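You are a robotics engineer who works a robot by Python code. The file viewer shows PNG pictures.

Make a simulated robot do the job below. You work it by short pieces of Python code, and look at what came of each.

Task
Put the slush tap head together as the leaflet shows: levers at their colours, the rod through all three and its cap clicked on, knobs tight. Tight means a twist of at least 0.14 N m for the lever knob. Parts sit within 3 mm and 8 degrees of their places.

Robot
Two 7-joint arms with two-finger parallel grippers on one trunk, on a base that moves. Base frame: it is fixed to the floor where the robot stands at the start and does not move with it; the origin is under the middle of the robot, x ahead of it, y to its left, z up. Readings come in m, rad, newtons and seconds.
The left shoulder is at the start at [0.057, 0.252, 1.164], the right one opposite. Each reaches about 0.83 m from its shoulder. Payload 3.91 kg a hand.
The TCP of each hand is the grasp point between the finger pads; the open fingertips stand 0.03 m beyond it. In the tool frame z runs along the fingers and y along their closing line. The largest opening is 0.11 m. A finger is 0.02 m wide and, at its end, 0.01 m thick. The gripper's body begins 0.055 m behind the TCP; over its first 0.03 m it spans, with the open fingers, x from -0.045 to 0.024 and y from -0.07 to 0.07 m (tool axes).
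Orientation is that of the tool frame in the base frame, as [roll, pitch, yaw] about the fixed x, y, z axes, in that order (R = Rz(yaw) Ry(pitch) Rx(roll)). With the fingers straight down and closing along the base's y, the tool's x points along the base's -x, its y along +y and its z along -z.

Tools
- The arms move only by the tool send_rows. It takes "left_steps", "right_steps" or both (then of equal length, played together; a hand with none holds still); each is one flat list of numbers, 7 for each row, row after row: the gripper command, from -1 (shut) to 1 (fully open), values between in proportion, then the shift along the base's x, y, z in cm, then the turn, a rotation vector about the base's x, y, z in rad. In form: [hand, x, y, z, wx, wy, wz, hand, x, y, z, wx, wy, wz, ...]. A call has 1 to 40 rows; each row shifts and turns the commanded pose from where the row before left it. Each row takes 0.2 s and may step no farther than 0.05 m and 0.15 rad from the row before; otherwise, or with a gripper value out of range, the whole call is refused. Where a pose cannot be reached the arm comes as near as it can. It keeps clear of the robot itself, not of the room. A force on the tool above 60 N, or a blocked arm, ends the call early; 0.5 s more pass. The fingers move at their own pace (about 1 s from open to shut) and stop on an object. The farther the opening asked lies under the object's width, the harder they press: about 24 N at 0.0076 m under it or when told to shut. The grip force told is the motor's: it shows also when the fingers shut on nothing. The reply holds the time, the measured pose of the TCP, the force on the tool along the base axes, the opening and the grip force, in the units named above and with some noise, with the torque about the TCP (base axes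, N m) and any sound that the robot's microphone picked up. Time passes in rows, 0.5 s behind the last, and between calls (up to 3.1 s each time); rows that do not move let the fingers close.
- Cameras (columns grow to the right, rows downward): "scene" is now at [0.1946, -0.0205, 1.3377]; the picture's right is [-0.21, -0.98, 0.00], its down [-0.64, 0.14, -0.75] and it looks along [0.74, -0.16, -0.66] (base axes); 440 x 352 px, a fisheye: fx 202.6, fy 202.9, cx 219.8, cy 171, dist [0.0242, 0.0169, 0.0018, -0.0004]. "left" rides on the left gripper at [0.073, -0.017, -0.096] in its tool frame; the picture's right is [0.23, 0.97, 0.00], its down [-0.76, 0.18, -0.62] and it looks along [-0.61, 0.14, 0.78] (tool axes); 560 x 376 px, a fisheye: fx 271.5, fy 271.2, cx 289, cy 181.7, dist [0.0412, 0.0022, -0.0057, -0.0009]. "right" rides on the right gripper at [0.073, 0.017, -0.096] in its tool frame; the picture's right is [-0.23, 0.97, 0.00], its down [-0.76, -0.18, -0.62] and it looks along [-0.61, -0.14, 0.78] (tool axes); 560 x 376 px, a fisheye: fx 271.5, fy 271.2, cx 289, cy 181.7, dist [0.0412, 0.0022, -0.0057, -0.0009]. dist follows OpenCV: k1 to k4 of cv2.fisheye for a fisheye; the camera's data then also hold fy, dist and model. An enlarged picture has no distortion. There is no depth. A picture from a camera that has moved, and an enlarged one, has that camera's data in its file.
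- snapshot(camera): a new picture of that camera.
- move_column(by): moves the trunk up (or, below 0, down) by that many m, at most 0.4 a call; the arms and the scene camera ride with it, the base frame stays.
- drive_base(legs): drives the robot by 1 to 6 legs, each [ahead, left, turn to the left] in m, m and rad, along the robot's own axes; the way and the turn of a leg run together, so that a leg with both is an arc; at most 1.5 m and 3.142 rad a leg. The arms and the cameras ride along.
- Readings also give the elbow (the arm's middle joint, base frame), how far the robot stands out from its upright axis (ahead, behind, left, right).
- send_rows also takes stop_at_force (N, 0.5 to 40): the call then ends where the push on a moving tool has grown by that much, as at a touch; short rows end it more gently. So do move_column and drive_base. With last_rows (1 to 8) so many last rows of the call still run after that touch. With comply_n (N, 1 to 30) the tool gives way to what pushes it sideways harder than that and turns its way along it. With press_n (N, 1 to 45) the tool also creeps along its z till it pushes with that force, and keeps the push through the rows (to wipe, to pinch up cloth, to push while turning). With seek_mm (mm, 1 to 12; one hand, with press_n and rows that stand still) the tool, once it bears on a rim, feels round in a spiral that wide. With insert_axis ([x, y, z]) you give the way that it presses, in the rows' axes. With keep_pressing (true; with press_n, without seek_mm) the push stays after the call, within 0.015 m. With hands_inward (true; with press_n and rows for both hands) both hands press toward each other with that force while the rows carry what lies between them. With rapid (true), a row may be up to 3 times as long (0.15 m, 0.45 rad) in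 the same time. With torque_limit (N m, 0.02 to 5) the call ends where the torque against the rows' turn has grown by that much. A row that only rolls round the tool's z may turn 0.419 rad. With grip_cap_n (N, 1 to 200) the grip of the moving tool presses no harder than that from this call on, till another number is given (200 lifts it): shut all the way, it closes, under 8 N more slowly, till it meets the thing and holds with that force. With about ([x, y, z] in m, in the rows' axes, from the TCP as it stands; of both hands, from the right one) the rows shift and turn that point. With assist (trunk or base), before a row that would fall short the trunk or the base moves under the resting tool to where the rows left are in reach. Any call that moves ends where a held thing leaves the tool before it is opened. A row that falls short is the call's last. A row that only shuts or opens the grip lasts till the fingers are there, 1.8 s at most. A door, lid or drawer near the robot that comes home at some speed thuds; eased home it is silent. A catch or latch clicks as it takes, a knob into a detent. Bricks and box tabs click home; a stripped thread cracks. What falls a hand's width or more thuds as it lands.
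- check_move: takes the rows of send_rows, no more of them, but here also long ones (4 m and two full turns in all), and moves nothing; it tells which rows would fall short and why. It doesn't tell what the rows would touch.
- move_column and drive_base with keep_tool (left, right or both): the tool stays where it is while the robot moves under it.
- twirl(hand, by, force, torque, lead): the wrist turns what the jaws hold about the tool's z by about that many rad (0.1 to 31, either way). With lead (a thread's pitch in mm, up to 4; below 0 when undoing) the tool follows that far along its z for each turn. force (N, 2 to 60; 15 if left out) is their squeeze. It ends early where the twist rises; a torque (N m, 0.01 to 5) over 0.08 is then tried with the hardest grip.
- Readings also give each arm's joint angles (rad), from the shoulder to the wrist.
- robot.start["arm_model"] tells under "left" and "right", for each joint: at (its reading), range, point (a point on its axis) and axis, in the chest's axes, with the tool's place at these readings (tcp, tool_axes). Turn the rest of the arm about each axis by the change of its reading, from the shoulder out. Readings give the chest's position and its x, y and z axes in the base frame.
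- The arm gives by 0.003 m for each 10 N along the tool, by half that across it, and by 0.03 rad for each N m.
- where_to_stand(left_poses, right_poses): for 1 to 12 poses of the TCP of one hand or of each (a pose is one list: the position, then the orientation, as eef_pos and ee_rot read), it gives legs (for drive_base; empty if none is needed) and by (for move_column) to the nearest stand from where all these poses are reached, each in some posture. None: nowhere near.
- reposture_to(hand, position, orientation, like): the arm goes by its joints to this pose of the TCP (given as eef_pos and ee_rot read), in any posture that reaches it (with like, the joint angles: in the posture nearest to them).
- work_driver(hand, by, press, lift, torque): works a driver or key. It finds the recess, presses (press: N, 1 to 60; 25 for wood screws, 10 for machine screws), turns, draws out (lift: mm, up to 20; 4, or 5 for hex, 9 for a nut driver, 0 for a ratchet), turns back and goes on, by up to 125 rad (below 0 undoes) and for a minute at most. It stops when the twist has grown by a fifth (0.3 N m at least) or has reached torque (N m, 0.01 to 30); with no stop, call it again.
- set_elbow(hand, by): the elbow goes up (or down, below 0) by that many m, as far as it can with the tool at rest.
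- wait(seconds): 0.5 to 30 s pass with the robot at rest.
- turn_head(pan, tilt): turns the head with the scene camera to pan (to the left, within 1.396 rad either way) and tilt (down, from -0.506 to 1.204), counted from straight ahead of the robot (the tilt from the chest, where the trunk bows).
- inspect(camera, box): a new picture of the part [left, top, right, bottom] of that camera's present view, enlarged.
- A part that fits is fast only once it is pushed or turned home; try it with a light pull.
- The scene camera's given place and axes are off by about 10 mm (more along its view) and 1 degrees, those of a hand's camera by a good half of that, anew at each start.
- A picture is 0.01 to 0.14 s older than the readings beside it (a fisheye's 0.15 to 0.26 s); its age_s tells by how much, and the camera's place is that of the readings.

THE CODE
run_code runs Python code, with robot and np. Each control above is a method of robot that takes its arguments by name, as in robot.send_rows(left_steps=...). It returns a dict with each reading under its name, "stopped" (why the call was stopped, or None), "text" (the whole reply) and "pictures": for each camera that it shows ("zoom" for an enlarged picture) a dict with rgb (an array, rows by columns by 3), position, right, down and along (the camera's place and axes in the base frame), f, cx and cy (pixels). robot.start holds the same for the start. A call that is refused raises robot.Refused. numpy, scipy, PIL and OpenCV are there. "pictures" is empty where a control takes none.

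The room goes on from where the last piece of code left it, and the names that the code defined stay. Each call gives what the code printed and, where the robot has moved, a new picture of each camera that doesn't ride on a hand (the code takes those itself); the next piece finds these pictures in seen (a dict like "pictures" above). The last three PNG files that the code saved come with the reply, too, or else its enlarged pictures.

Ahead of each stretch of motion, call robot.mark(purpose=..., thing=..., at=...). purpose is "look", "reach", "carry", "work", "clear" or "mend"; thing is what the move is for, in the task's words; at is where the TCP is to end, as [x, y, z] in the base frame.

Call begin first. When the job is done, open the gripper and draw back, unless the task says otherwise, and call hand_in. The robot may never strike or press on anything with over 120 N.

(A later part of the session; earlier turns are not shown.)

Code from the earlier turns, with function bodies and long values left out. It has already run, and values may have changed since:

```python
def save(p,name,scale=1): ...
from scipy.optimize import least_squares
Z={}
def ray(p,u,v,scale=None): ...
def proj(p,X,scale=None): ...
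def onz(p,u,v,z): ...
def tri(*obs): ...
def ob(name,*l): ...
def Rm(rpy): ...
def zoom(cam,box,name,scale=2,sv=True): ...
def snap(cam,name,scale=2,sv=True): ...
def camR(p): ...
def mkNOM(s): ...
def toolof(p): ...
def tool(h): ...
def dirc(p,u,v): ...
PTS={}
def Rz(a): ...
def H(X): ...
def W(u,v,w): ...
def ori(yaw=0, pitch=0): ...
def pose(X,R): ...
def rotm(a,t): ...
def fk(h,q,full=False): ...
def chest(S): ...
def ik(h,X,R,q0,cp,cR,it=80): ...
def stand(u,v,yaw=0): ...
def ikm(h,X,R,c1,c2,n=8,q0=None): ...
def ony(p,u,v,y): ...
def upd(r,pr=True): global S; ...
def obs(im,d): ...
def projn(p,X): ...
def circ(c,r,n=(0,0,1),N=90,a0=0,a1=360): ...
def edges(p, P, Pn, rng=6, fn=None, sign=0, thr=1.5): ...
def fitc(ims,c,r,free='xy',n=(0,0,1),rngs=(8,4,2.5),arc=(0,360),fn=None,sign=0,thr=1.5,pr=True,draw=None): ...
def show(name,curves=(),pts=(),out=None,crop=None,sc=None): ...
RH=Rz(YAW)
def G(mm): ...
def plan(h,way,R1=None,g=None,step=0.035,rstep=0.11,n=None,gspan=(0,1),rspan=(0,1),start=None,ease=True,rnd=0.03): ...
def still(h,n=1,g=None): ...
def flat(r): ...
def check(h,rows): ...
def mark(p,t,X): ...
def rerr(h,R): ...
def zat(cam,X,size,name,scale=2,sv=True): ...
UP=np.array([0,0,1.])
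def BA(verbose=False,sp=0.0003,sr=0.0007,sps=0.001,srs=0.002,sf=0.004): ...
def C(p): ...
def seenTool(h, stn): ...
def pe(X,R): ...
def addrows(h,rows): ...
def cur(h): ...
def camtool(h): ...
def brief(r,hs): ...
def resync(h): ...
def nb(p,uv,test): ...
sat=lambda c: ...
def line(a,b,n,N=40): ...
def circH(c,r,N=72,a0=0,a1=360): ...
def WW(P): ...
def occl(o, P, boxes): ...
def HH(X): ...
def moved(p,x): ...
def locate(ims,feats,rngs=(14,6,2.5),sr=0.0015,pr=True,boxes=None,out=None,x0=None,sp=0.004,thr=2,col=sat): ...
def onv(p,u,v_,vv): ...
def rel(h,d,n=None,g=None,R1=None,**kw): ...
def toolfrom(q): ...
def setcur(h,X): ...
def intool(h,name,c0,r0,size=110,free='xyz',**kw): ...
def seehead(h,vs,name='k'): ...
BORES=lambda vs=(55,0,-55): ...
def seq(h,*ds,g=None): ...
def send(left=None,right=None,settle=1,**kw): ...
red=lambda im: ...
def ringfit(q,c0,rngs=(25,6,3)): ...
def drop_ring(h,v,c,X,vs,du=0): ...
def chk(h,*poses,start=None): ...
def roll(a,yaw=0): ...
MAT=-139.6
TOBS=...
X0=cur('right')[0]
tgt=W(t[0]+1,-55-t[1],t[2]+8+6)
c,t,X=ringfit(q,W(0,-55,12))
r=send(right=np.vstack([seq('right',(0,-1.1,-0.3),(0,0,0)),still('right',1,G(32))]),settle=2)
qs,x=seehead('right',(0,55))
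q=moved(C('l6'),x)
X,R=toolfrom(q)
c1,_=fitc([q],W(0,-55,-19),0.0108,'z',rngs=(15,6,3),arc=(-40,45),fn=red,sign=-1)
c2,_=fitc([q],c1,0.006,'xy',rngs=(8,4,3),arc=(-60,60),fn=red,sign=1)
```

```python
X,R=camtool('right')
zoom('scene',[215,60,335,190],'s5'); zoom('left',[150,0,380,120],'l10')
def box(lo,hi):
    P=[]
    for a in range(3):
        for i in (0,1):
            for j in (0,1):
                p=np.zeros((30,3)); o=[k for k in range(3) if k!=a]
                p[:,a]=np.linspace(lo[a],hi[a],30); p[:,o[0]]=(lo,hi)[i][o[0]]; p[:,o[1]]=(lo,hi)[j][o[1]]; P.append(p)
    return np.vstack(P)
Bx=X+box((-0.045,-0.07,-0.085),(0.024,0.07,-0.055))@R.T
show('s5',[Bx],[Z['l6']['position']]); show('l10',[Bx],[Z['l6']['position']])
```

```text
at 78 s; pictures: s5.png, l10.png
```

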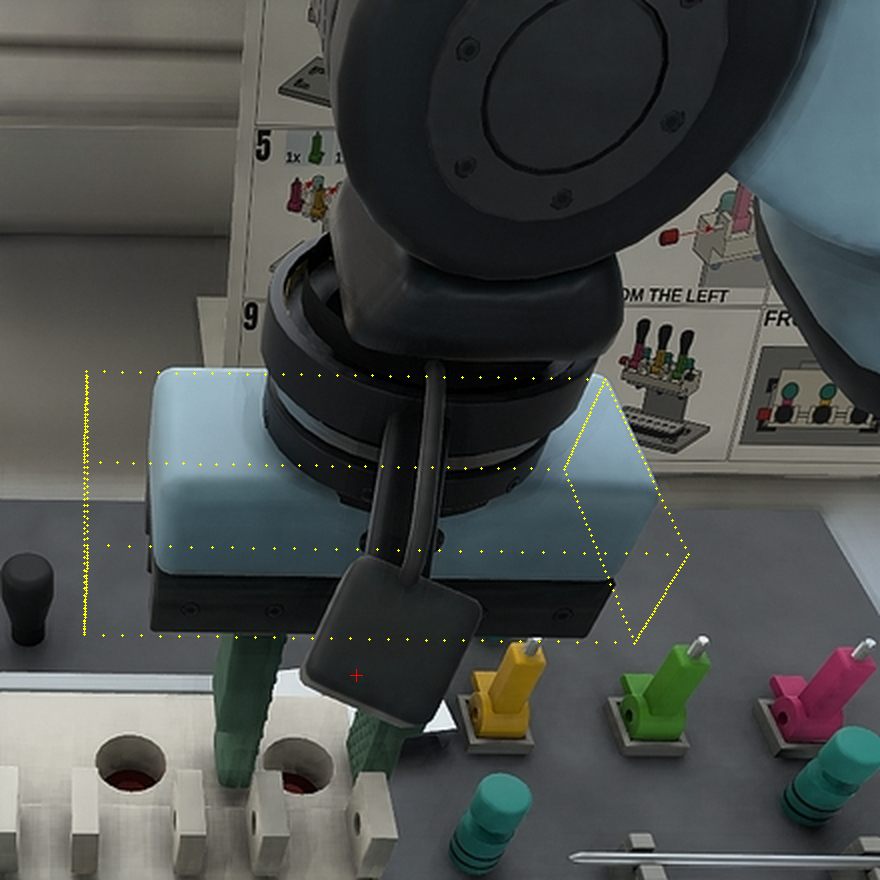

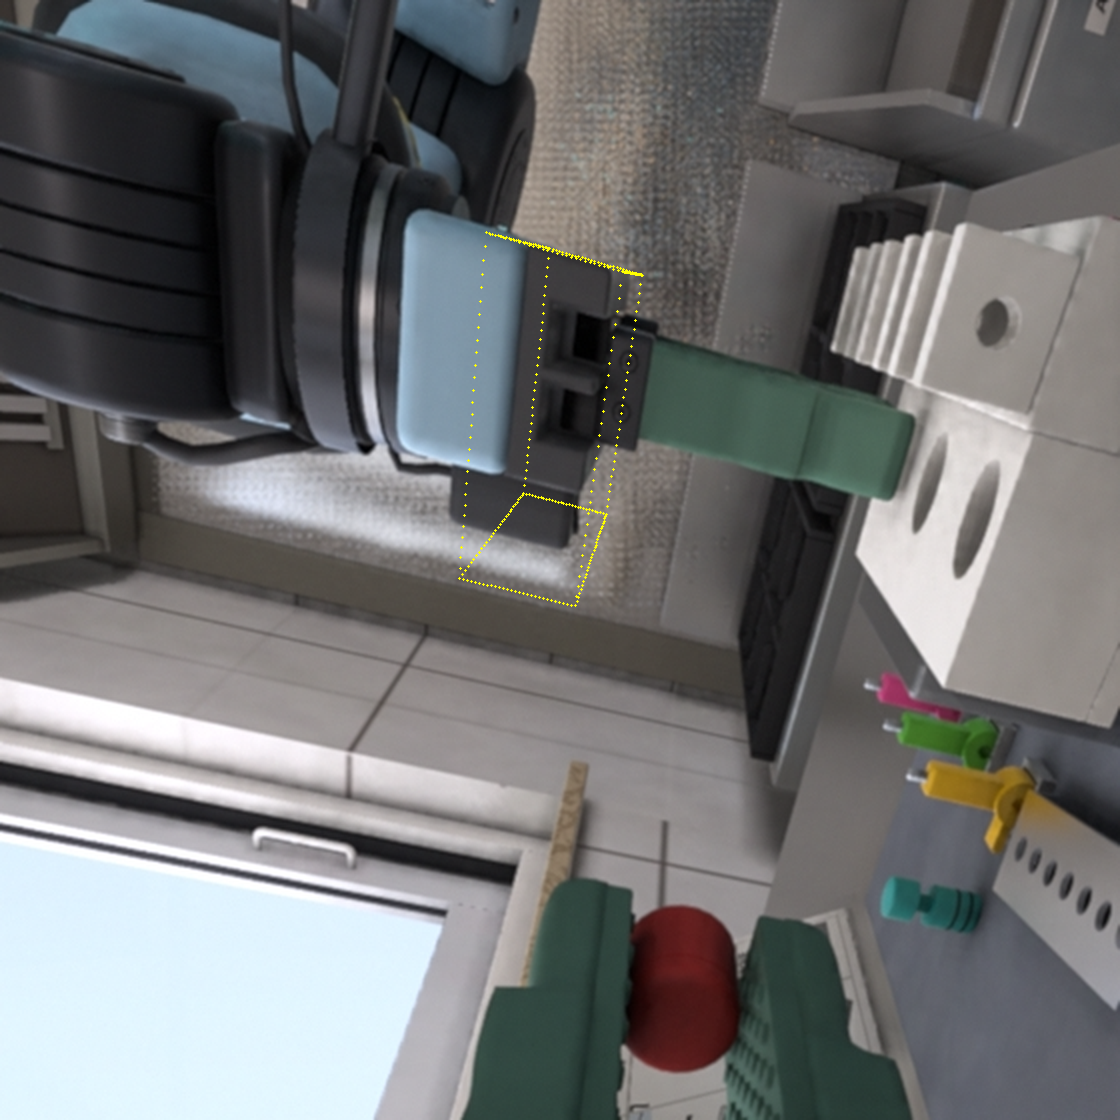

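```python
zoom('left',[325,75,385,140],'l10')
setcur('right',toolfrom(moved(C('l6'),x))[0])
tgt=W(55.8,-165,-89.3-19+30)
mark('reach','teal piston',tgt)
rows=plan('right',[W(0,-55,62),W(50,-160,55),tgt+UP*0.05,tgt],None,G(40),rnd=0.04,step=0.04)
r=send(right=rows,settle=3)
zat('right',PTS['pisC']-UP*0.02,150,'r5')
```

```text
right aim [  55.8 -165.   -78.3] cam [  54.3 -166.2  -78.2] read [  54.6 -166.8  -77.3] rot err [ 2.9 -0.1 -1.5] 
  F [-0.1  0.5 -0.2] M [-0.02 -0.03 -0.01] w 0.0404 gf 0.0 q [1.958, 0.757, -1.649, 1.937, 1.522, -1.485, 1.185]
t 80.4 stopped None ['left_mean force: [0.02, -0.23, 0.24]', 'right_mean force: [0.13, -0.06, -0.1]', "right joints allow a turn about the tool's z of: [1.745, -4.189]"] chest [0.2549, -0.2125, 1.1766]
at 80 s; pictures: scene, l10.png, r5.png
```

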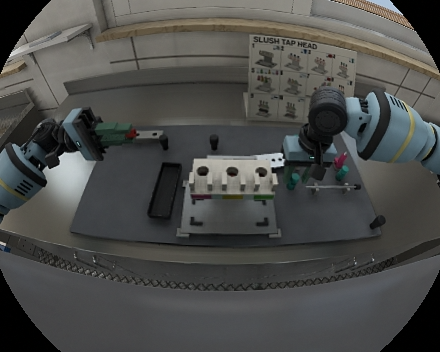

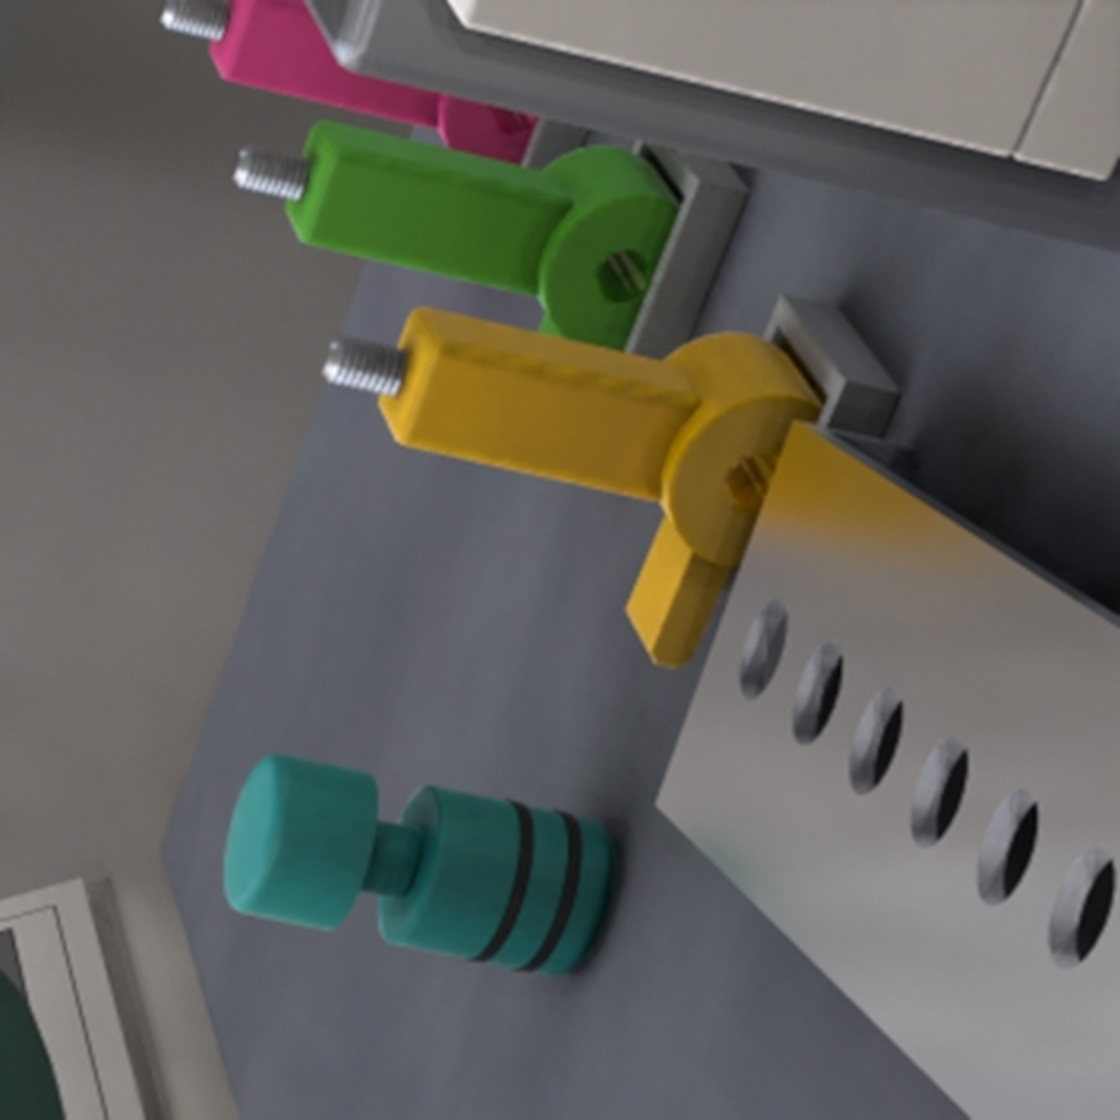

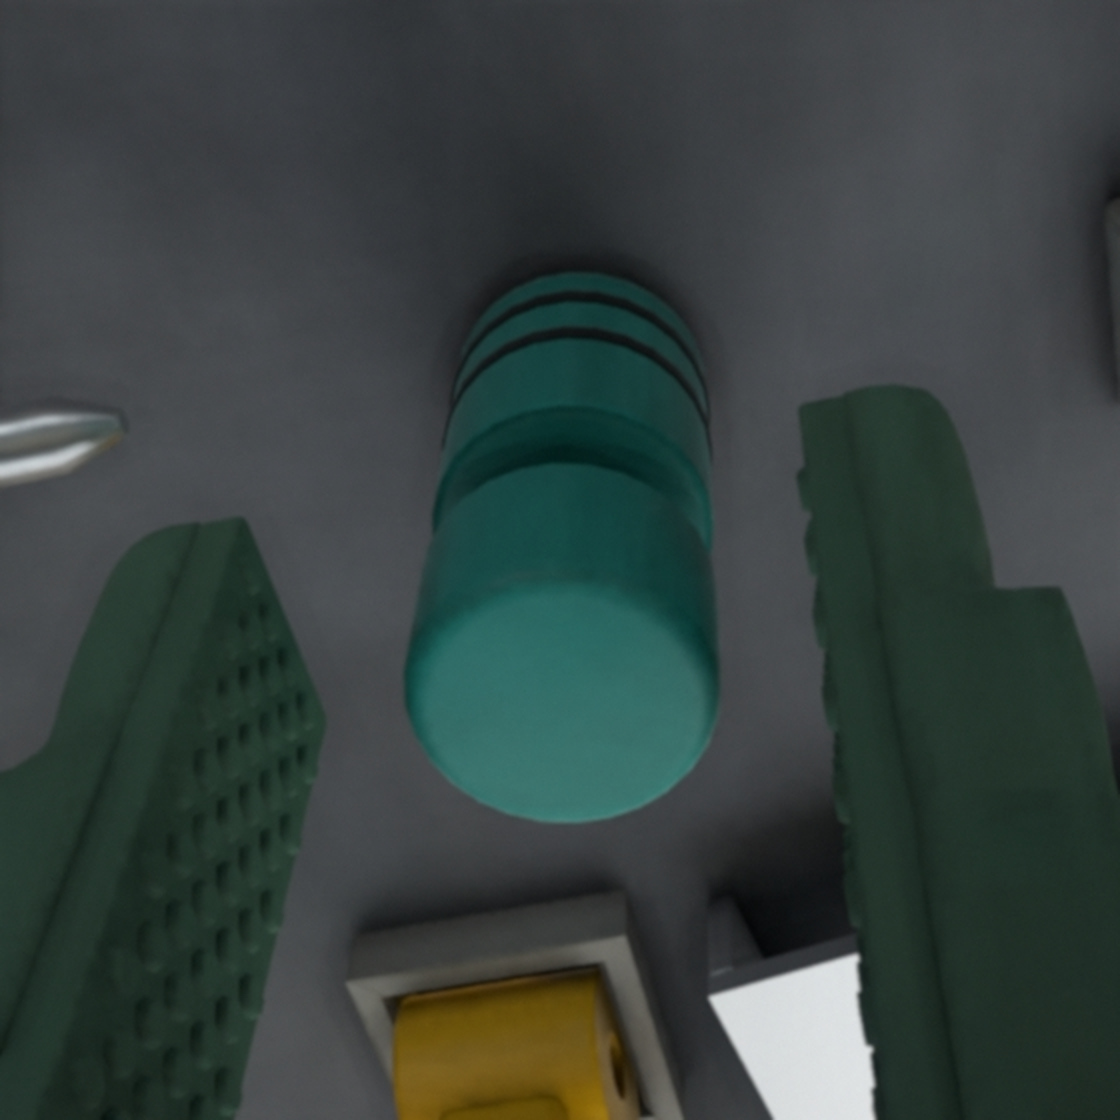

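```python
def prof(q,uv,ax):
    o,d=ray(q,*uv); o=HH(o); d=RH.T@d
    t=((ax[0]-o[0])*d[0]+(ax[1]-o[1])*d[1])/(d[0]**2+d[1]**2); P=o+t*d
    s=np.sign(d[0]*(P[1]-ax[1])-d[1]*(P[0]-ax[0]))
    return round(float(s*np.hypot(P[0]-ax[0],P[1]-ax[1])),1),round(float(P[2]-MAT),1)
q=C('l10')
for n,uv in dict(top_a=(262,757),top_b=(232,908),head_a=(372,774),head_b=(336,929),body_a=(430,787),body_b=(388,943),o1a=(516,801),o1b=(478,961),o2a=(566,812),o2b=(523,969),bot_a=(600,821),bot_b=(560,974),neck_a=(395,826),neck_b=(380,893)).items(): print(n,prof(q,uv,(199.2,-203.5)))
for n,uv,vv in (('hole',(750,483),-178.5),('hubtop',(665,468),-178.5),('hubfront',(775,396),-178.5),('hubback',(722,565),-178.5),('toe_top_root',(692,553),-182),('toe_top_end',(655,660),-182),('toe_bot_end',(686,660),-182),('toe_bot_root',(728,570),-182),('post_top_f',(440,330),-183),('post_top_b',(400,440),-183),('stud_top',(330,363),-189.8),('stud_bot',(398,370),-189.8),('toe far',(627,608),-198)):
    print(n,(onv(q,*uv,vv)-[129.6,-189.8,MAT]).round(1))
print('green hole',(onv(q,623,276,-253.3)-[129.6,-264.6,MAT]).round(1))
```

```text
top_a (-9.7, 53.3)
top_b (10.9, 52.4)
head_a (-10.5, 37.5)
head_b (10.8, 37.2)
body_a (-10.4, 29.0)
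body_b (11.3, 29.4)
o1a (-11.0, 16.5)
o1b (11.2, 16.0)
o2a (-10.9, 9.1)
o2b (11.1, 9.4)
bot_a (-10.7, 4.0)
bot_b (10.7, 3.9)
neck_a (-4.4, 32.4)
neck_b (4.9, 32.2)
hole [ 0.9 11.3 14.7]
hubtop [ 1.3 11.3 25.8]
hubfront [-10.1  11.3  16.1]
hubback [11.6 11.3 13.9]
toe_top_root [12.1  7.8 16.8]
toe_top_end [26.5  7.8 15.8]
toe_bot_end [25.7  7.8 11.9]
toe_bot_root [13.2  7.8 11.4]
post_top_f [-7.6  6.8 58. ]
post_top_b [ 6.5  6.8 57.9]
stud_top [ 1.3  0.  67.8]
stud_bot [ 0.3  0.  59.2]
toe far [26.4 -8.2 15.9]
green hole [ 0.7 11.3 14. ]
at 80 s; pictures: none, as the robot has not moved
```

```python
teal=lambda im:im[...,1]-im[...,0]
def sil(q,c,n,r,h0,h1,N=24,dr=0):
    n=n/np.linalg.norm(n); d=q['position']-c; d=d-n*(d@n); D=np.linalg.norm(d); e1=d/D; e2=np.cross(n,e1); ca=r/D; sa=np.sqrt(1-ca*ca)
    hs=np.linspace(h0,h1,N)[:,None]
    return [c+hs*n+(r+dr)*(ca*e1+s*sa*e2) for s in(1,-1)]
def fitcyl(views,c,n=UP,free=(0,1),rngs=(12,5,2.5),axes=None,pr=True,out=None):
    # views: (q, [(r,h0,h1,sides)], fn, sign); params: shift e1,e2, tilt e1,e2, dr
    c=np.array(c,float); n=np.array(n,float); e1,e2=axes if axes is not None else (RH[:,0],RH[:,1]); x=np.zeros(5); free=list(free)
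    def curves(x,dr=0):
        cc=c+e1*x[0]+e2*x[1]; nn=n+e1*x[2]+e2*x[3]
        return [(q,sil(q,cc,nn,(r+x[4]*1000)/1000,h0/1000,h1/1000,dr=dr)[s],fn,sg) for q,segs,fn,sg in views for r,h0,h1,sides in segs for s in sides]
    for rg in rngs:
        E=[edges(q,P,Pn,rg,fn,sg) for (q,P,fn,sg),(_,Pn,_,_) in zip(curves(x),curves(x,1e-4))]
        def raw(y):
            z=x.copy(); z[free]=y
            return [((projn(q,P)-e)*nr).sum(1)[ok] for (q,P,_,_),(e,nr,ok) in zip(curves(z),E)]
        x[free]=least_squares(lambda y:np.concatenate(raw(y)),x[free],loss='cauchy',f_scale=max(0.5,rg/5),x_scale=1e-3).x
    cc=c+e1*x[0]+e2*x[1]; nn=n+e1*x[2]+e2*x[3]
    if pr: print('cyl',HH(cc).round(2),'axis',(RH.T@nn*1000).round(1),'dr',round(x[4]*1000,2),[(len(r),float(np.median(r).round(2)) if len(r) else None) for r in raw(x[free])])
    if out:
        for (q,_,_,_),o in zip(views,out): show(q,[P for qq,P,_,_ in curves(x) if qq is q],out=o)
    return cc,nn/np.linalg.norm(nn)
q=C('r5'); cb=W(55.8,-165,MAT)
c,n=fitcyl([(q,[(11,5,27,(0,1))],teal,-1)],cb,free=(1,4))
c,n=fitcyl([(q,[(10.7,38,49,(0,1))],teal,-1)],cb,free=(1,4))
for z in (50,51,52): 
    c2,_=fitc([q],c+UP*z/1000,0.0101,'xyr',rngs=(12,5,3),arc=(-80,70),fn=teal,sign=-1)
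X,R=toolfrom(q); print(R.T@(c2-X)*1000,R.T@(c-X)*1000)
for uv in ((578,272),(577,296),(575,333),(572,409),(570,463)): 
    o,d=ray(q,*uv); o=HH(o); d=RH.T@d
    ts=np.linspace(100,220,12000); P=o+ts[:,None]*d; k=np.argmax(np.hypot(P[:,0]-55.6,P[:,1]-HH(c)[1])<11); print(uv,(P[k,2]-MAT).round(1))
```

```text
cyl [  55.8 -165.  -139.6] axis [   0.    0. 1000.] dr 0.19 [(23, 0.01), (22, 0.02)]
cyl [  55.8  -165.02 -139.6 ] axis [   0.    0. 1000.] dr 0.45 [(23, -0.05), (24, 0.01)]
circle [  53.3 -164.2  -89.6] d 21.13 inl 90 / 90 med 0.1
circle [  52.6 -164.   -88.6] d 20.93 inl 90 / 90 med 0.1
circle [  51.1 -164.4  -87.6] d 22.66 inl 20 / 20 med 0.06
[3.2554 1.8093 9.4163] [-1.4789  1.0294 61.4146]
(578, 272) -2.0
(577, 296) 3.0
(575, 333) 10.3
(572, 409) 23.7
(570, 463) 32.2
at 80 s; pictures: none, as the robot has not moved
```

```python
r=send(right=np.vstack([seq('right',(0,1.1,0)),still('right',1,-1)]),settle=0)
assert r['right_grip_width']>0.018
zat('right',PTS['pisC']-UP*0.02,150,'r5b',sv=False)
def pistop(q,c0,rngs=(12,5,3)):
    c2,_=fitc([q],c0,0.01065,'xy',rngs=rngs,arc=(-60,50),fn=teal,sign=-1,pr=False); X,R=toolfrom(q); t=R.T@(c2-X)*1000
    print('piston top edge',HH(c2).round(2),'in tool',t.round(2)); return t
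t=pistop(C('r5b'),W(54,-164.5,MAT+49))
X0=cur('right')[0]
PB=t[2]+49
tgt=W(t[0],55-t[1],PB+5)
mark('carry','teal piston',tgt)
r=send(right=plan('right',[X0+UP*0.06,W(40,-150,PB+25),W(t[0],55,PB+28),tgt],None,rnd=0.04,step=0.04),settle=3)
qs,x=seehead('right',(0,-55))
zat('right',W(0,55,20),150,'r6'); q=moved(C('r6'),x); X,R=toolfrom(q); print(pe(X,R))
zat('left',W(0,55,20),90,'l11')
```

```text
right aim [  55.8 -163.9  -78.3] cam [  54.7 -164.4  -77.3] read [  55.3 -164.3  -76.2] rot err [ 2.9 -0.1 -0.1] 
  F [ 0.9 -0.1 -0.1] M [-0.01  0.02  0.01] w 0.0202 gf 23.9 q [1.958, 0.752, -1.649, 1.936, 1.522, -1.485, 1.19]
t 81.1 stopped None ["right joints allow a turn about the tool's z of: [1.745, -4.189]"] chest [0.2549, -0.2125, 1.1766]
piston top edge [  54.93 -164.61  -90.6 ] in tool [-0.2  -0.29 13.32]
right aim [-0.2 55.3 67.3] cam [-3.6 56.3 66.2] read [-2.2 56.  66.8] rot err [0.2 2.1 0.2] 
  F [-0.1 -0.7 -0.4] M [ 0.04 -0.04 -0.01] w 0.0202 gf 24.2 q [2.244, 0.145, -1.529, 1.71, 1.841, -1.613, 1.58]
t 84.2 stopped None ['left_mean force: [-0.08, -0.11, -0.13]', 'right_mean force: [0.01, 0.16, -0.6]', "right joints allow a turn about the tool's z of: [1.745, -4.538]"] chest [0.2551, -0.2124, 1.1762]
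locate shift [ 1.16 -0.55 -0.37] rot [0.2 0.2 0. ] inl 122 / 152 med 0.31
[-2.5 55.8 65.8] [0.4 2.3 0.3]
at 84 s; pictures: scene, r6.png, l11.png
```

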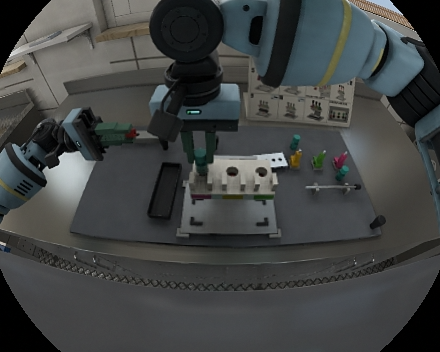

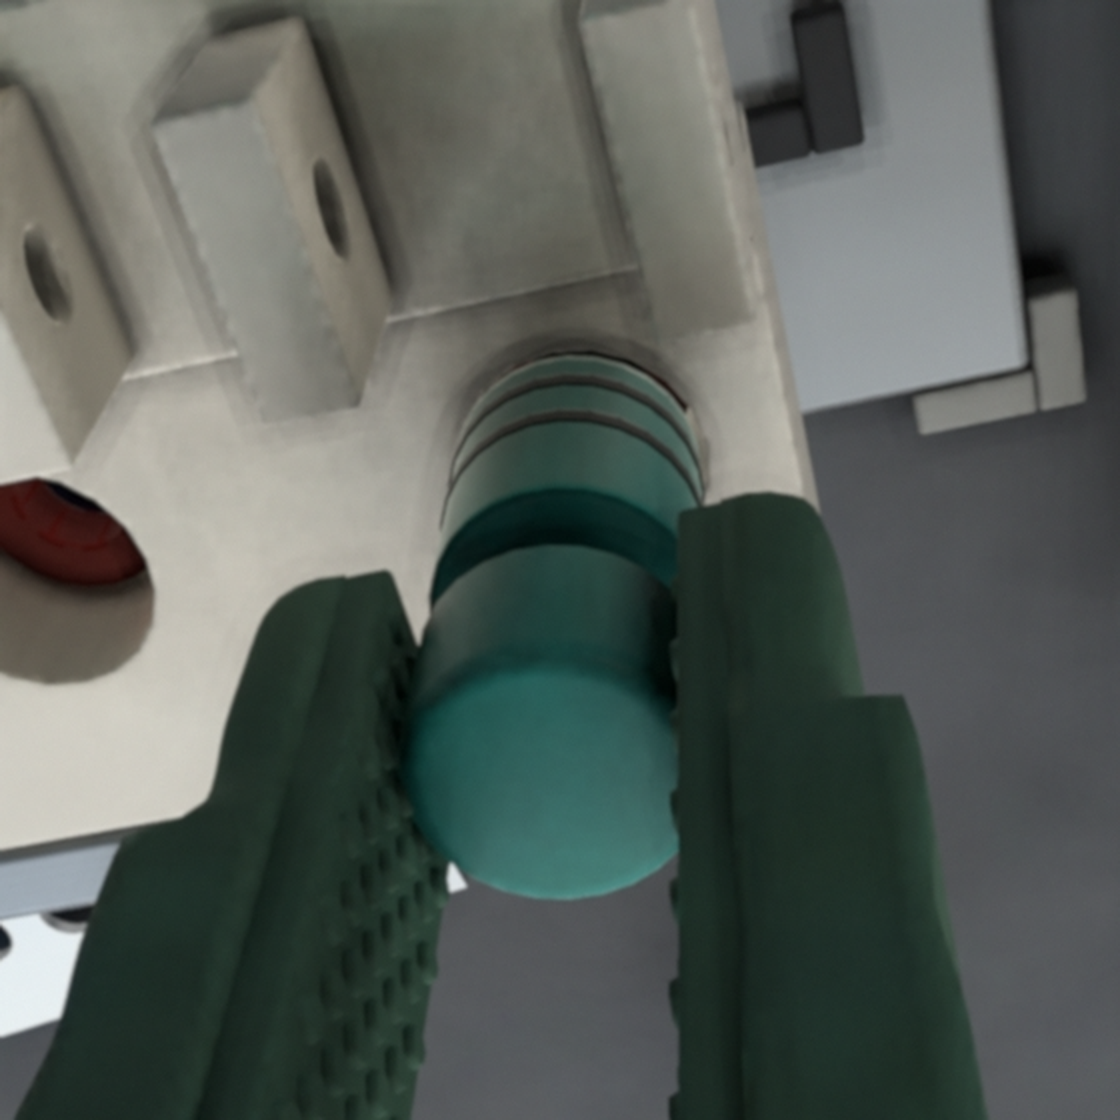

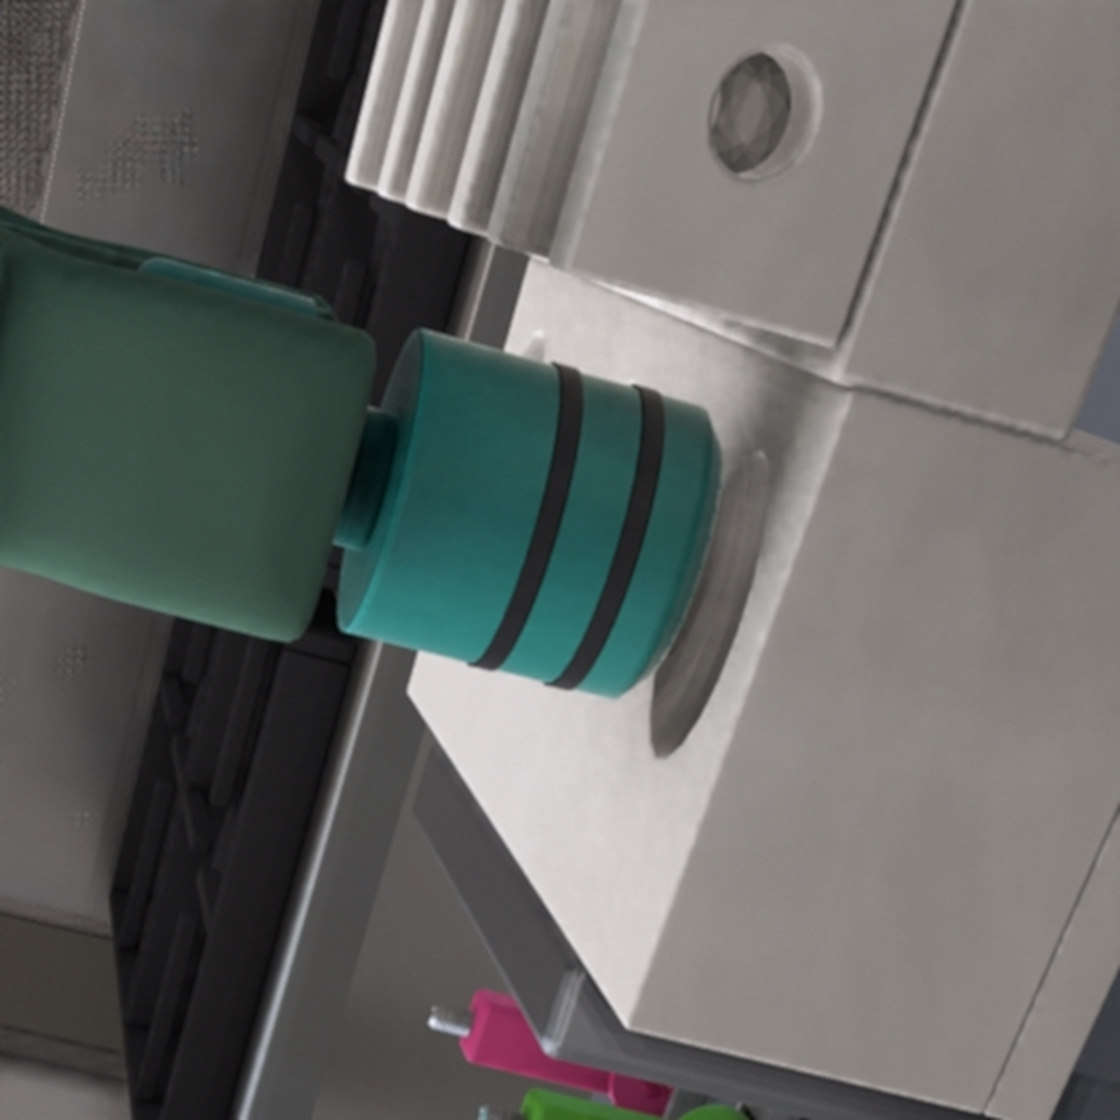

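```python
SIDE=[(circH((0,55,0),11.65,60,-10,190),1),(line((29.6,74.6,-3),(29.6,74.6,-30),(1,0,0)),0),(line((29.6,-70,0),(29.6,74,0),(1,0,0)),0),(line((0,74.6,0),(29,74.6,0),(0,1,0)),0)]
ql,xl=locate(['l11'],SIDE,pr=2,boxes=[],rngs=(25,10,4,2.5),col=lambda c:(c.max(1)-c.min(1))>0.3*c.max(1)+10); ql=ql[0]
for n,uv in dict(hole_top=(709,112),hole_bot=(823,112),hole_f=(773,42),hole_b=(758,183),cheek_base_back=(835,346),seam=(848,386),cheek_top_back=(568,262),seam2=(962,3),bot=(1068,438)).items(): print(n,onv(ql,*uv,74.6).round(1))
c,n=fitcyl([(ql,[(11,16,25,(0,1)),(11,3,5,(0,1)),(11,8.5,12,(0,1))],teal,-1),(q,[(11,3,26,(0,1))],teal,-1)],W(-2.3,55.5,3.5),free=(0,1,2),out=['a'])
for uv in ((712,408),(620,697),(422,330),(340,632),(566,364),(645,386)): print(prof(ql,uv,HH(c)[:2])[0],round(prof(ql,uv,HH(c)[:2])[1]+MAT,1))
```

```text
locate shift [ 1.26 -4.9  -4.46] rot [ 1.7 -0.5 -1.4] inl 132 / 164 med 0.16
[(0, 44, 0.5), (1, 40, 0.02), (2, 40, -0.02), (3, 40, -0.4)]
hole_top [-30.9  74.6  16.9]
hole_bot [-32.7  74.6   8.9]
hole_f [-35.5  74.6  14. ]
hole_b [-27.8  74.6  11.9]
cheek_base_back [-19.9  74.6   2.4]
seam [-17.8  74.6   0.4]
cheek_top_back [-20.4  74.6  23.7]
seam2 [-40.4  74.6   1.9]
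bot [-18.3  74.6 -17.3]
cyl [-2.28 55.53  3.5 ] axis [  -0.3   -0.  1000. ] dr 0.0 [(24, -0.06), (1, 2.73), (24, 0.0), (0, None), (24, 0.04), (0, None), (19, -0.01), (5, 0.59)]
-11.1 5.0
10.2 5.2
-11.0 29.8
10.7 30.2
-11.4 17.7
-11.4 10.9
at 84 s; pictures: a.png
```

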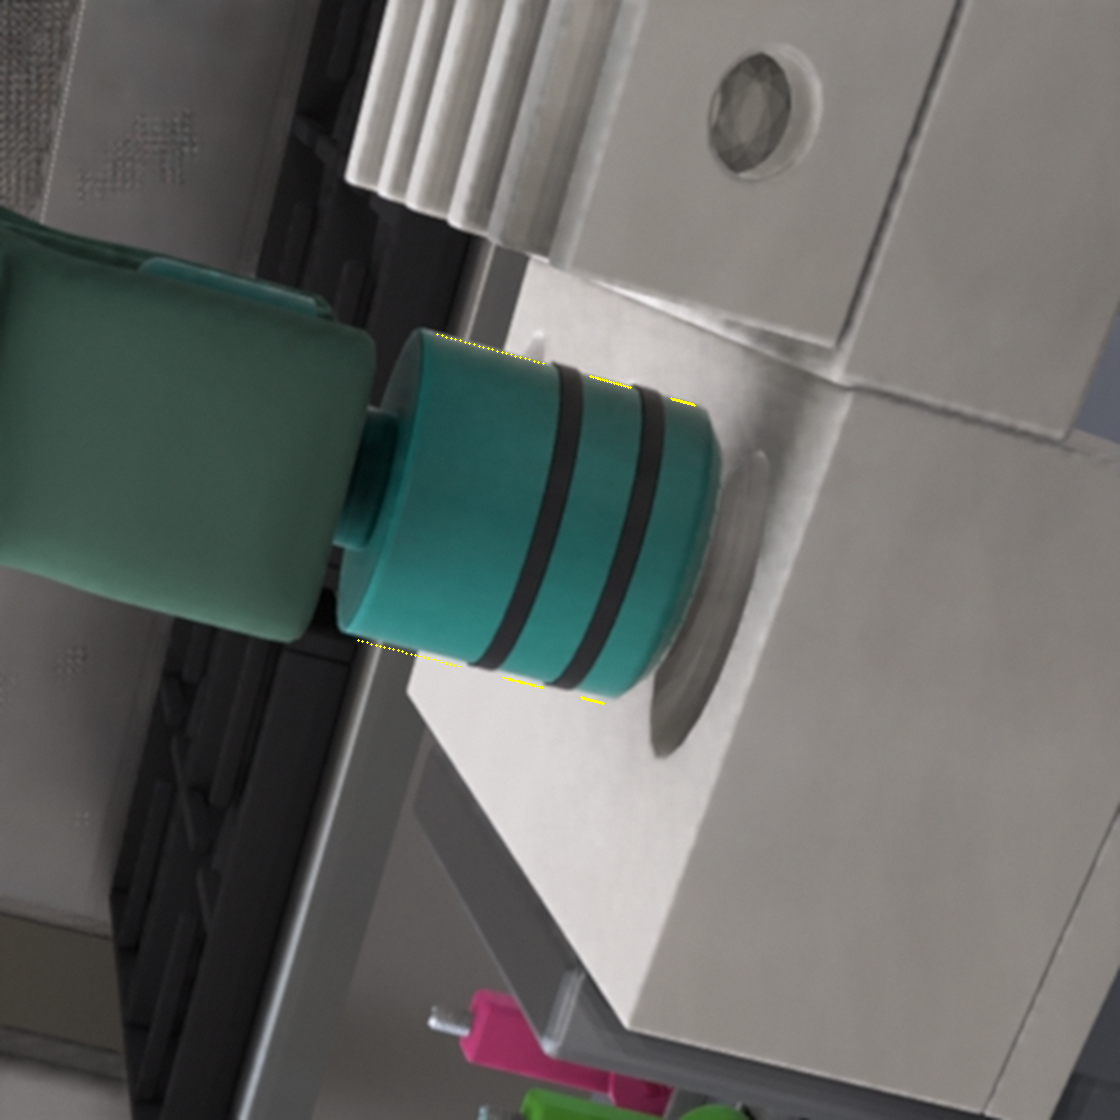

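```python
setcur('right',X)
mark('carry','teal piston',W(0,55,43))
r=send(right=seq('right',(2.3,-0.5,-1),(0,0,-2.5),(0,0,-3),(0,0,-4),(0,0,-4),(0,0,-4),(0,0,-3),(0,0,-2.5)),settle=3,stop_at_force=5)
zat('left',W(0,55,10),90,'l11')
qs,x=seehead('right',(0,-55)); X,R=toolfrom(qs[0]); print(pe(X,R))
```

```text
right aim [-0.2 55.3 41.8] cam [ 0.7 54.7 45. ] read [ 0.7 55.3 45.8] rot err [-0.   3.9  3.1] 
  F [-2.  -0.2  2.7] M [-0.01  0.14  0.02] w 0.0202 gf 24.2 q [2.208, 0.15, -1.553, 1.719, 1.803, -1.587, 1.576]
t 86.6 stopped None ['left_mean force: [-0.28, -0.04, 0.08]', 'right_mean force: [-2.82, 0.13, 1.97]', "right joints allow a turn about the tool's z of: [1.745, -4.538]"] chest [0.2546, -0.2126, 1.1762]
locate shift [ 0.2   0.24 -1.3 ] rot [ 0.8  0.2 -0.9] inl 107 / 145 med 0.34
[ 0.9 54.9 43.7] [0.8 4.1 2.3]
at 87 s; pictures: scene, l11.png
```

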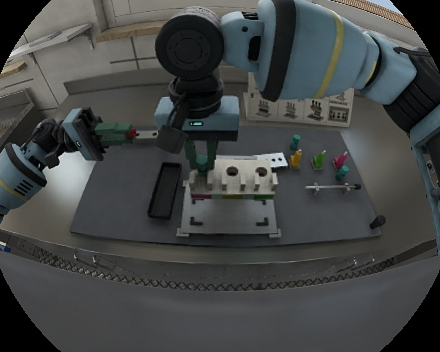

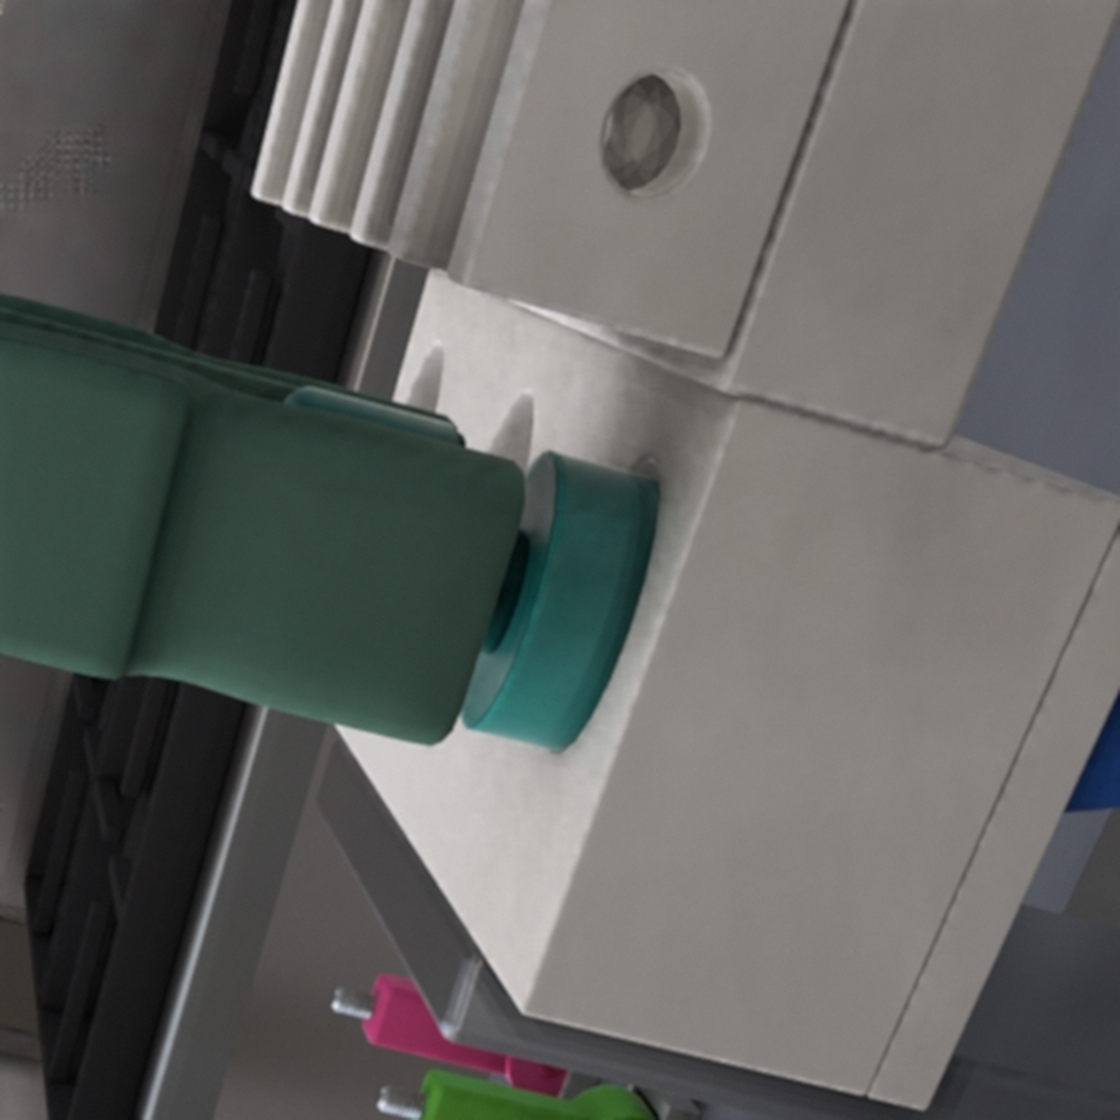

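```python
mark('clear','teal piston',W(0,55,44))
r=send(right=still('right',1,G(40)),settle=2)
zat('left',W(0,55,10),90,'l11',sv=False)
qs,x=seehead('right',(0,-55)); X,R=toolfrom(qs[0]); print(pe(X,R)); setcur('right',X)
tgt=W(84.6,-326.2,-78.0)
mark('reach','teal piston',tgt)
rows=plan('right',[W(0,55,85),W(75,-300,60),tgt+UP*0.06,tgt],None,G(40),rnd=0.04,step=0.045)
r=send(right=rows,settle=3)
zat('right',PTS['pisA']-UP*0.02,150,'r5')
t=pistop(C('r5'),W(84,-326,MAT+49),(25,8,3))
zat('left',W(0,55,10),90,'l11')
```

```text
right aim [-0.2 55.3 41.8] cam [ 2.1 55.6 43.9] read [ 1.7 54.3 44.9] rot err [1.3 4.9 2.1] 
  F [-0.5 -0.1  0.3] M [ 0.01  0.01 -0.01] w 0.0404 gf 0.1 q [2.206, 0.15, -1.555, 1.717, 1.801, -1.587, 1.576]
t 87.6 stopped None ['left_mean force: [0.07, -0.04, -0.02]', 'right_mean force: [-0.5, -0.14, 0.21]', "right joints allow a turn about the tool's z of: [1.745, -4.538]"] chest [0.2551, -0.2125, 1.1762]
locate shift [-0.07 -0.81 -1.17] rot [ 0.1  0.3 -0.2] inl 106 / 145 med 0.37
[ 2.  54.8 42.7] [1.4 5.2 1.9]
right aim [  84.6 -326.2  -78. ] cam [  84.7 -324.8  -77.1] read [  85.5 -325.8  -78. ] rot err [1.6 0.7 0.9] 
  F [-0.8 -0.2 -0.7] M [-0.02 -0.01  0.01] w 0.0404 gf 0.0 q [1.939, 1.065, -1.621, 1.798, 1.532, -1.489, 0.738]
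t 91.1 stopped None ['left_mean force: [-0.01, -0.05, 0.07]', 'right_mean force: [0.03, -0.08, 0.11]', "right joints allow a turn about the tool's z of: [2.269, -3.665]"] chest [0.2549, -0.2125, 1.1765]
piston top edge [  85.1  -326.08  -90.6 ] in tool [-0.44 -1.33 13.48]
at 91 s; pictures: scene, r5.png, l11.png
```

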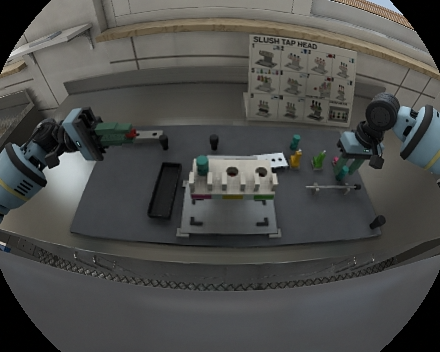

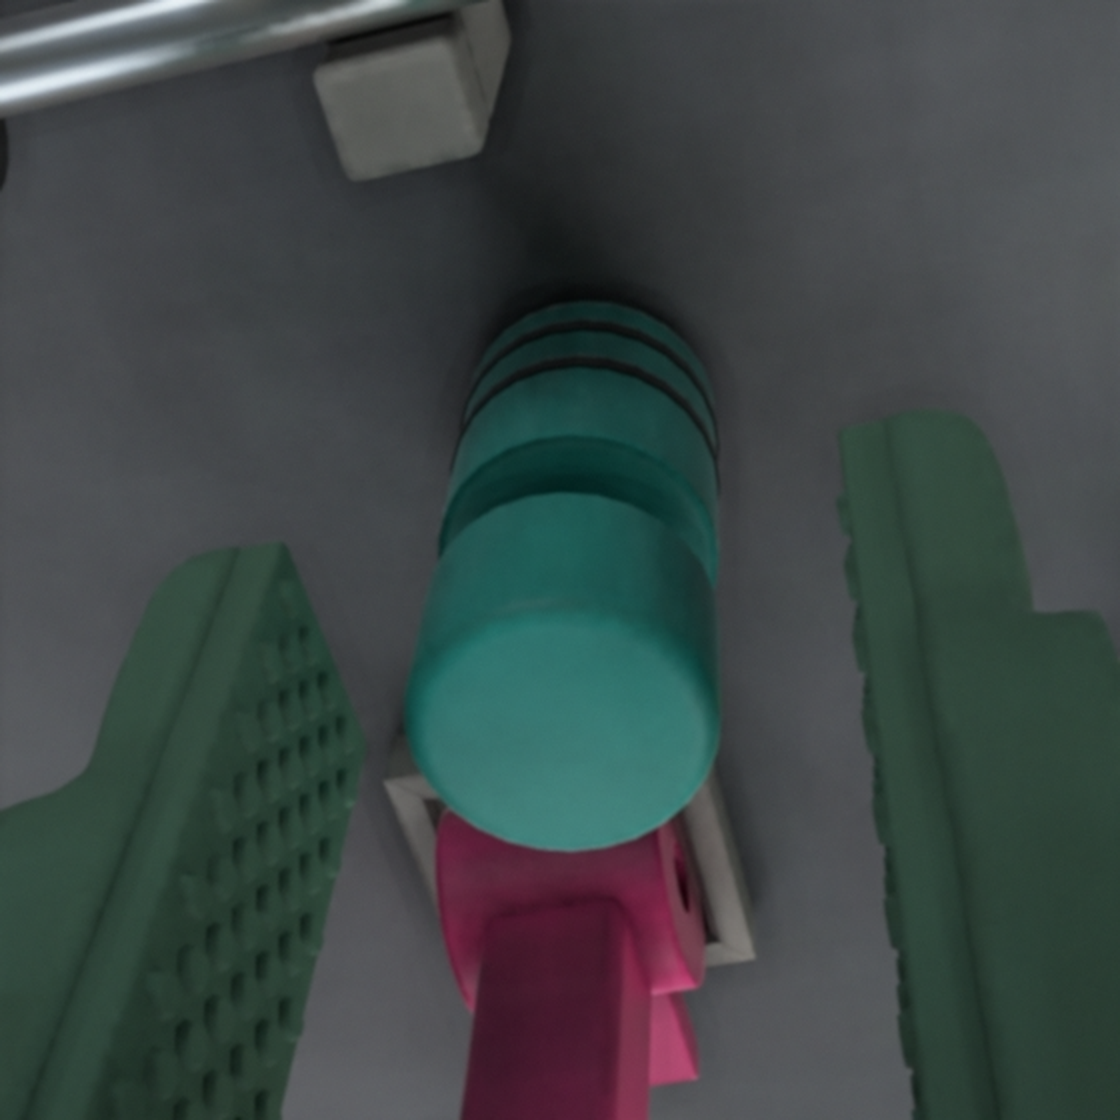

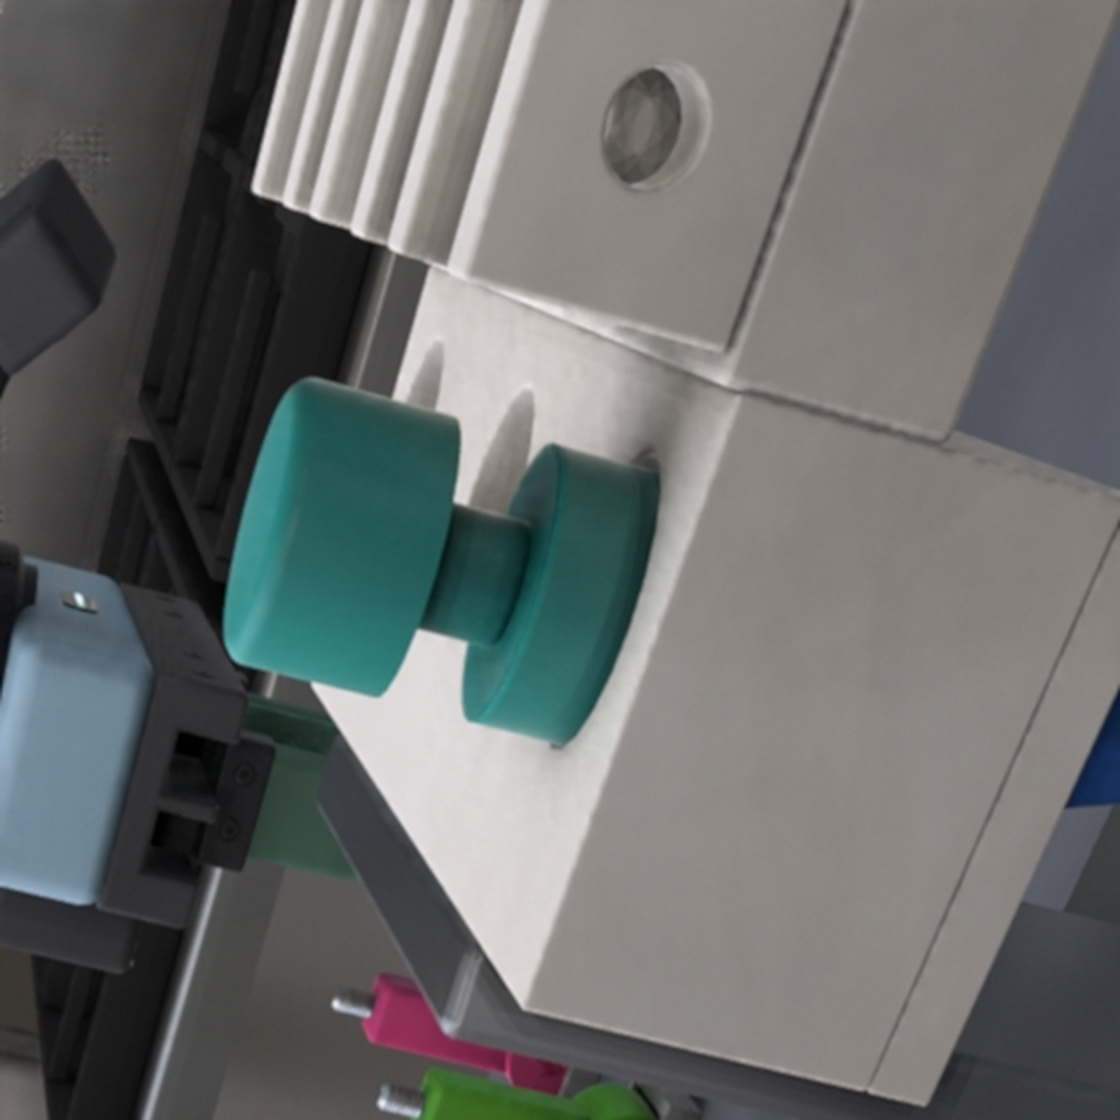

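```python
def plant(h,way,R1=None,g=None,tail=(7,4,2.5,2.5),**kw):
    way=[np.array(w) for w in way]; prev=way[-2] if len(way)>1 else cur(h)[0]
    d=way[-1]-prev; d/=np.linalg.norm(d); L=sum(tail)/1000
    rows=plan(h,way[:-1]+[way[-1]-d*L],R1,g,**kw)
    return np.vstack([rows,[[rows[-1][0],*(d*a/10),0,0,0] for a in tail]])
def sidefit(v,name='l11',pr=True):
    zat('left',W(0,v,10),90,name,sv=False)
    F=[(line((29.6,74.6,-3),(29.6,74.6,-30),(1,0,0)),0),(line((29.6,-70,0),(29.6,74,0),(1,0,0)),0),(line((14,74.6,0),(29,74.6,0),(0,1,0)),0)]
    zat('left',W(15,60,0),100,name+'b',sv=False)
    ql,xl=locate([name+'b'],F,boxes=[],rngs=(25,10,4,2.5),sp=0.0015,col=lambda c:(c.max(1)-c.min(1))>0.3*c.max(1)+10,x0=np.r_[RH@[0.0005,0,-0.003],0,0,0],pr=pr)
    return moved(C(name),xl)
ql=sidefit(55)
for uv in ((302,377),(232,660),(458,418),(382,696),(553,444),(467,722),(455,505),(500,645)): print(prof(ql,uv,(0,55))[0],round(prof(ql,uv,(0,55))[1]+MAT,1))
r=send(right=np.vstack([seq('right',(0.2,-1.2,0)),still('right',1,-1)]),settle=0)
assert r['right_grip_width']>0.018
zat('right',PTS['pisA']-UP*0.02,150,'r5b',sv=False); t=pistop(C('r5b'),W(85,-326,MAT+49))
X0=cur('right')[0]; PB=t[2]+49
tgt=W(t[0],-t[1],PB+4)
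mark('carry','teal piston',tgt)
r=send(right=plant('right',[X0+UP*0.075,W(30,-150,PB+32),W(t[0],-t[1],PB+36),tgt],None,rnd=0.04,step=0.045),settle=2)
qs,x=seehead('right',(-55,))
zat('right',W(0,0,20),150,'r6'); q=moved(C('r6'),x); X,R=toolfrom(q); print(pe(X,R))
ql=sidefit(0); save(Z['l11'],'l11.png',2)
```

```text
locate shift [-0.06  0.44 -1.56] rot [ 1.1  0.  -1.4] inl 120 / 120 med 0.07
-10.9 31.4
10.9 31.3
-11.0 17.3
10.7 17.1
-11.0 8.6
11.0 8.8
-4.8 15.4
4.5 7.8
right aim [  84.8 -327.4  -78. ] cam [  84.8 -326.3  -76.5] read [  85.3 -327.2  -76.2] rot err [1.8 0.8 2.1] 
  F [-0.1  0.1 -0.7] M [ 0.03  0.02 -0.02] w 0.0206 gf 23.8 q [1.939, 1.068, -1.621, 1.796, 1.532, -1.489, 0.733]
t 91.8 stopped None ["right joints allow a turn about the tool's z of: [2.269, -3.665]"] chest [0.2549, -0.2125, 1.1765]
piston top edge [  85.12 -326.62  -90.6 ] in tool [-0.33 -0.36 14.06]
right aim [-0.3  0.4 67.1] cam [-0.8  0.2 69.4] read [-1.1  1.2 69.1] rot err [-0.4 -1.6  1.6] 
  F [ 0.3  0.1 -1.3] M [-0.   -0.03  0.  ] w 0.0206 gf 24.1 q [2.244, 0.309, -1.529, 1.845, 1.847, -1.618, 1.552]
t 95.5 stopped None ['left_mean force: [0.1, 0.19, 0.17]', 'right_mean force: [0.08, -0.3, -0.22]', "right joints allow a turn about the tool's z of: [1.92, -4.538]"] chest [0.2548, -0.2125, 1.177]
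locate shift [-0.6   1.09 -1.46] rot [-0.1  0.1 -0. ] inl 46 / 53 med 0.27
[-1.4  1.3 67.9] [-0.5 -1.5  1.6]
locate shift [-0.    0.48 -1.64] rot [ 1.  -0.1 -1.4] inl 120 / 120 med 0.06
at 96 s; pictures: scene, r6.png, l11.png
```

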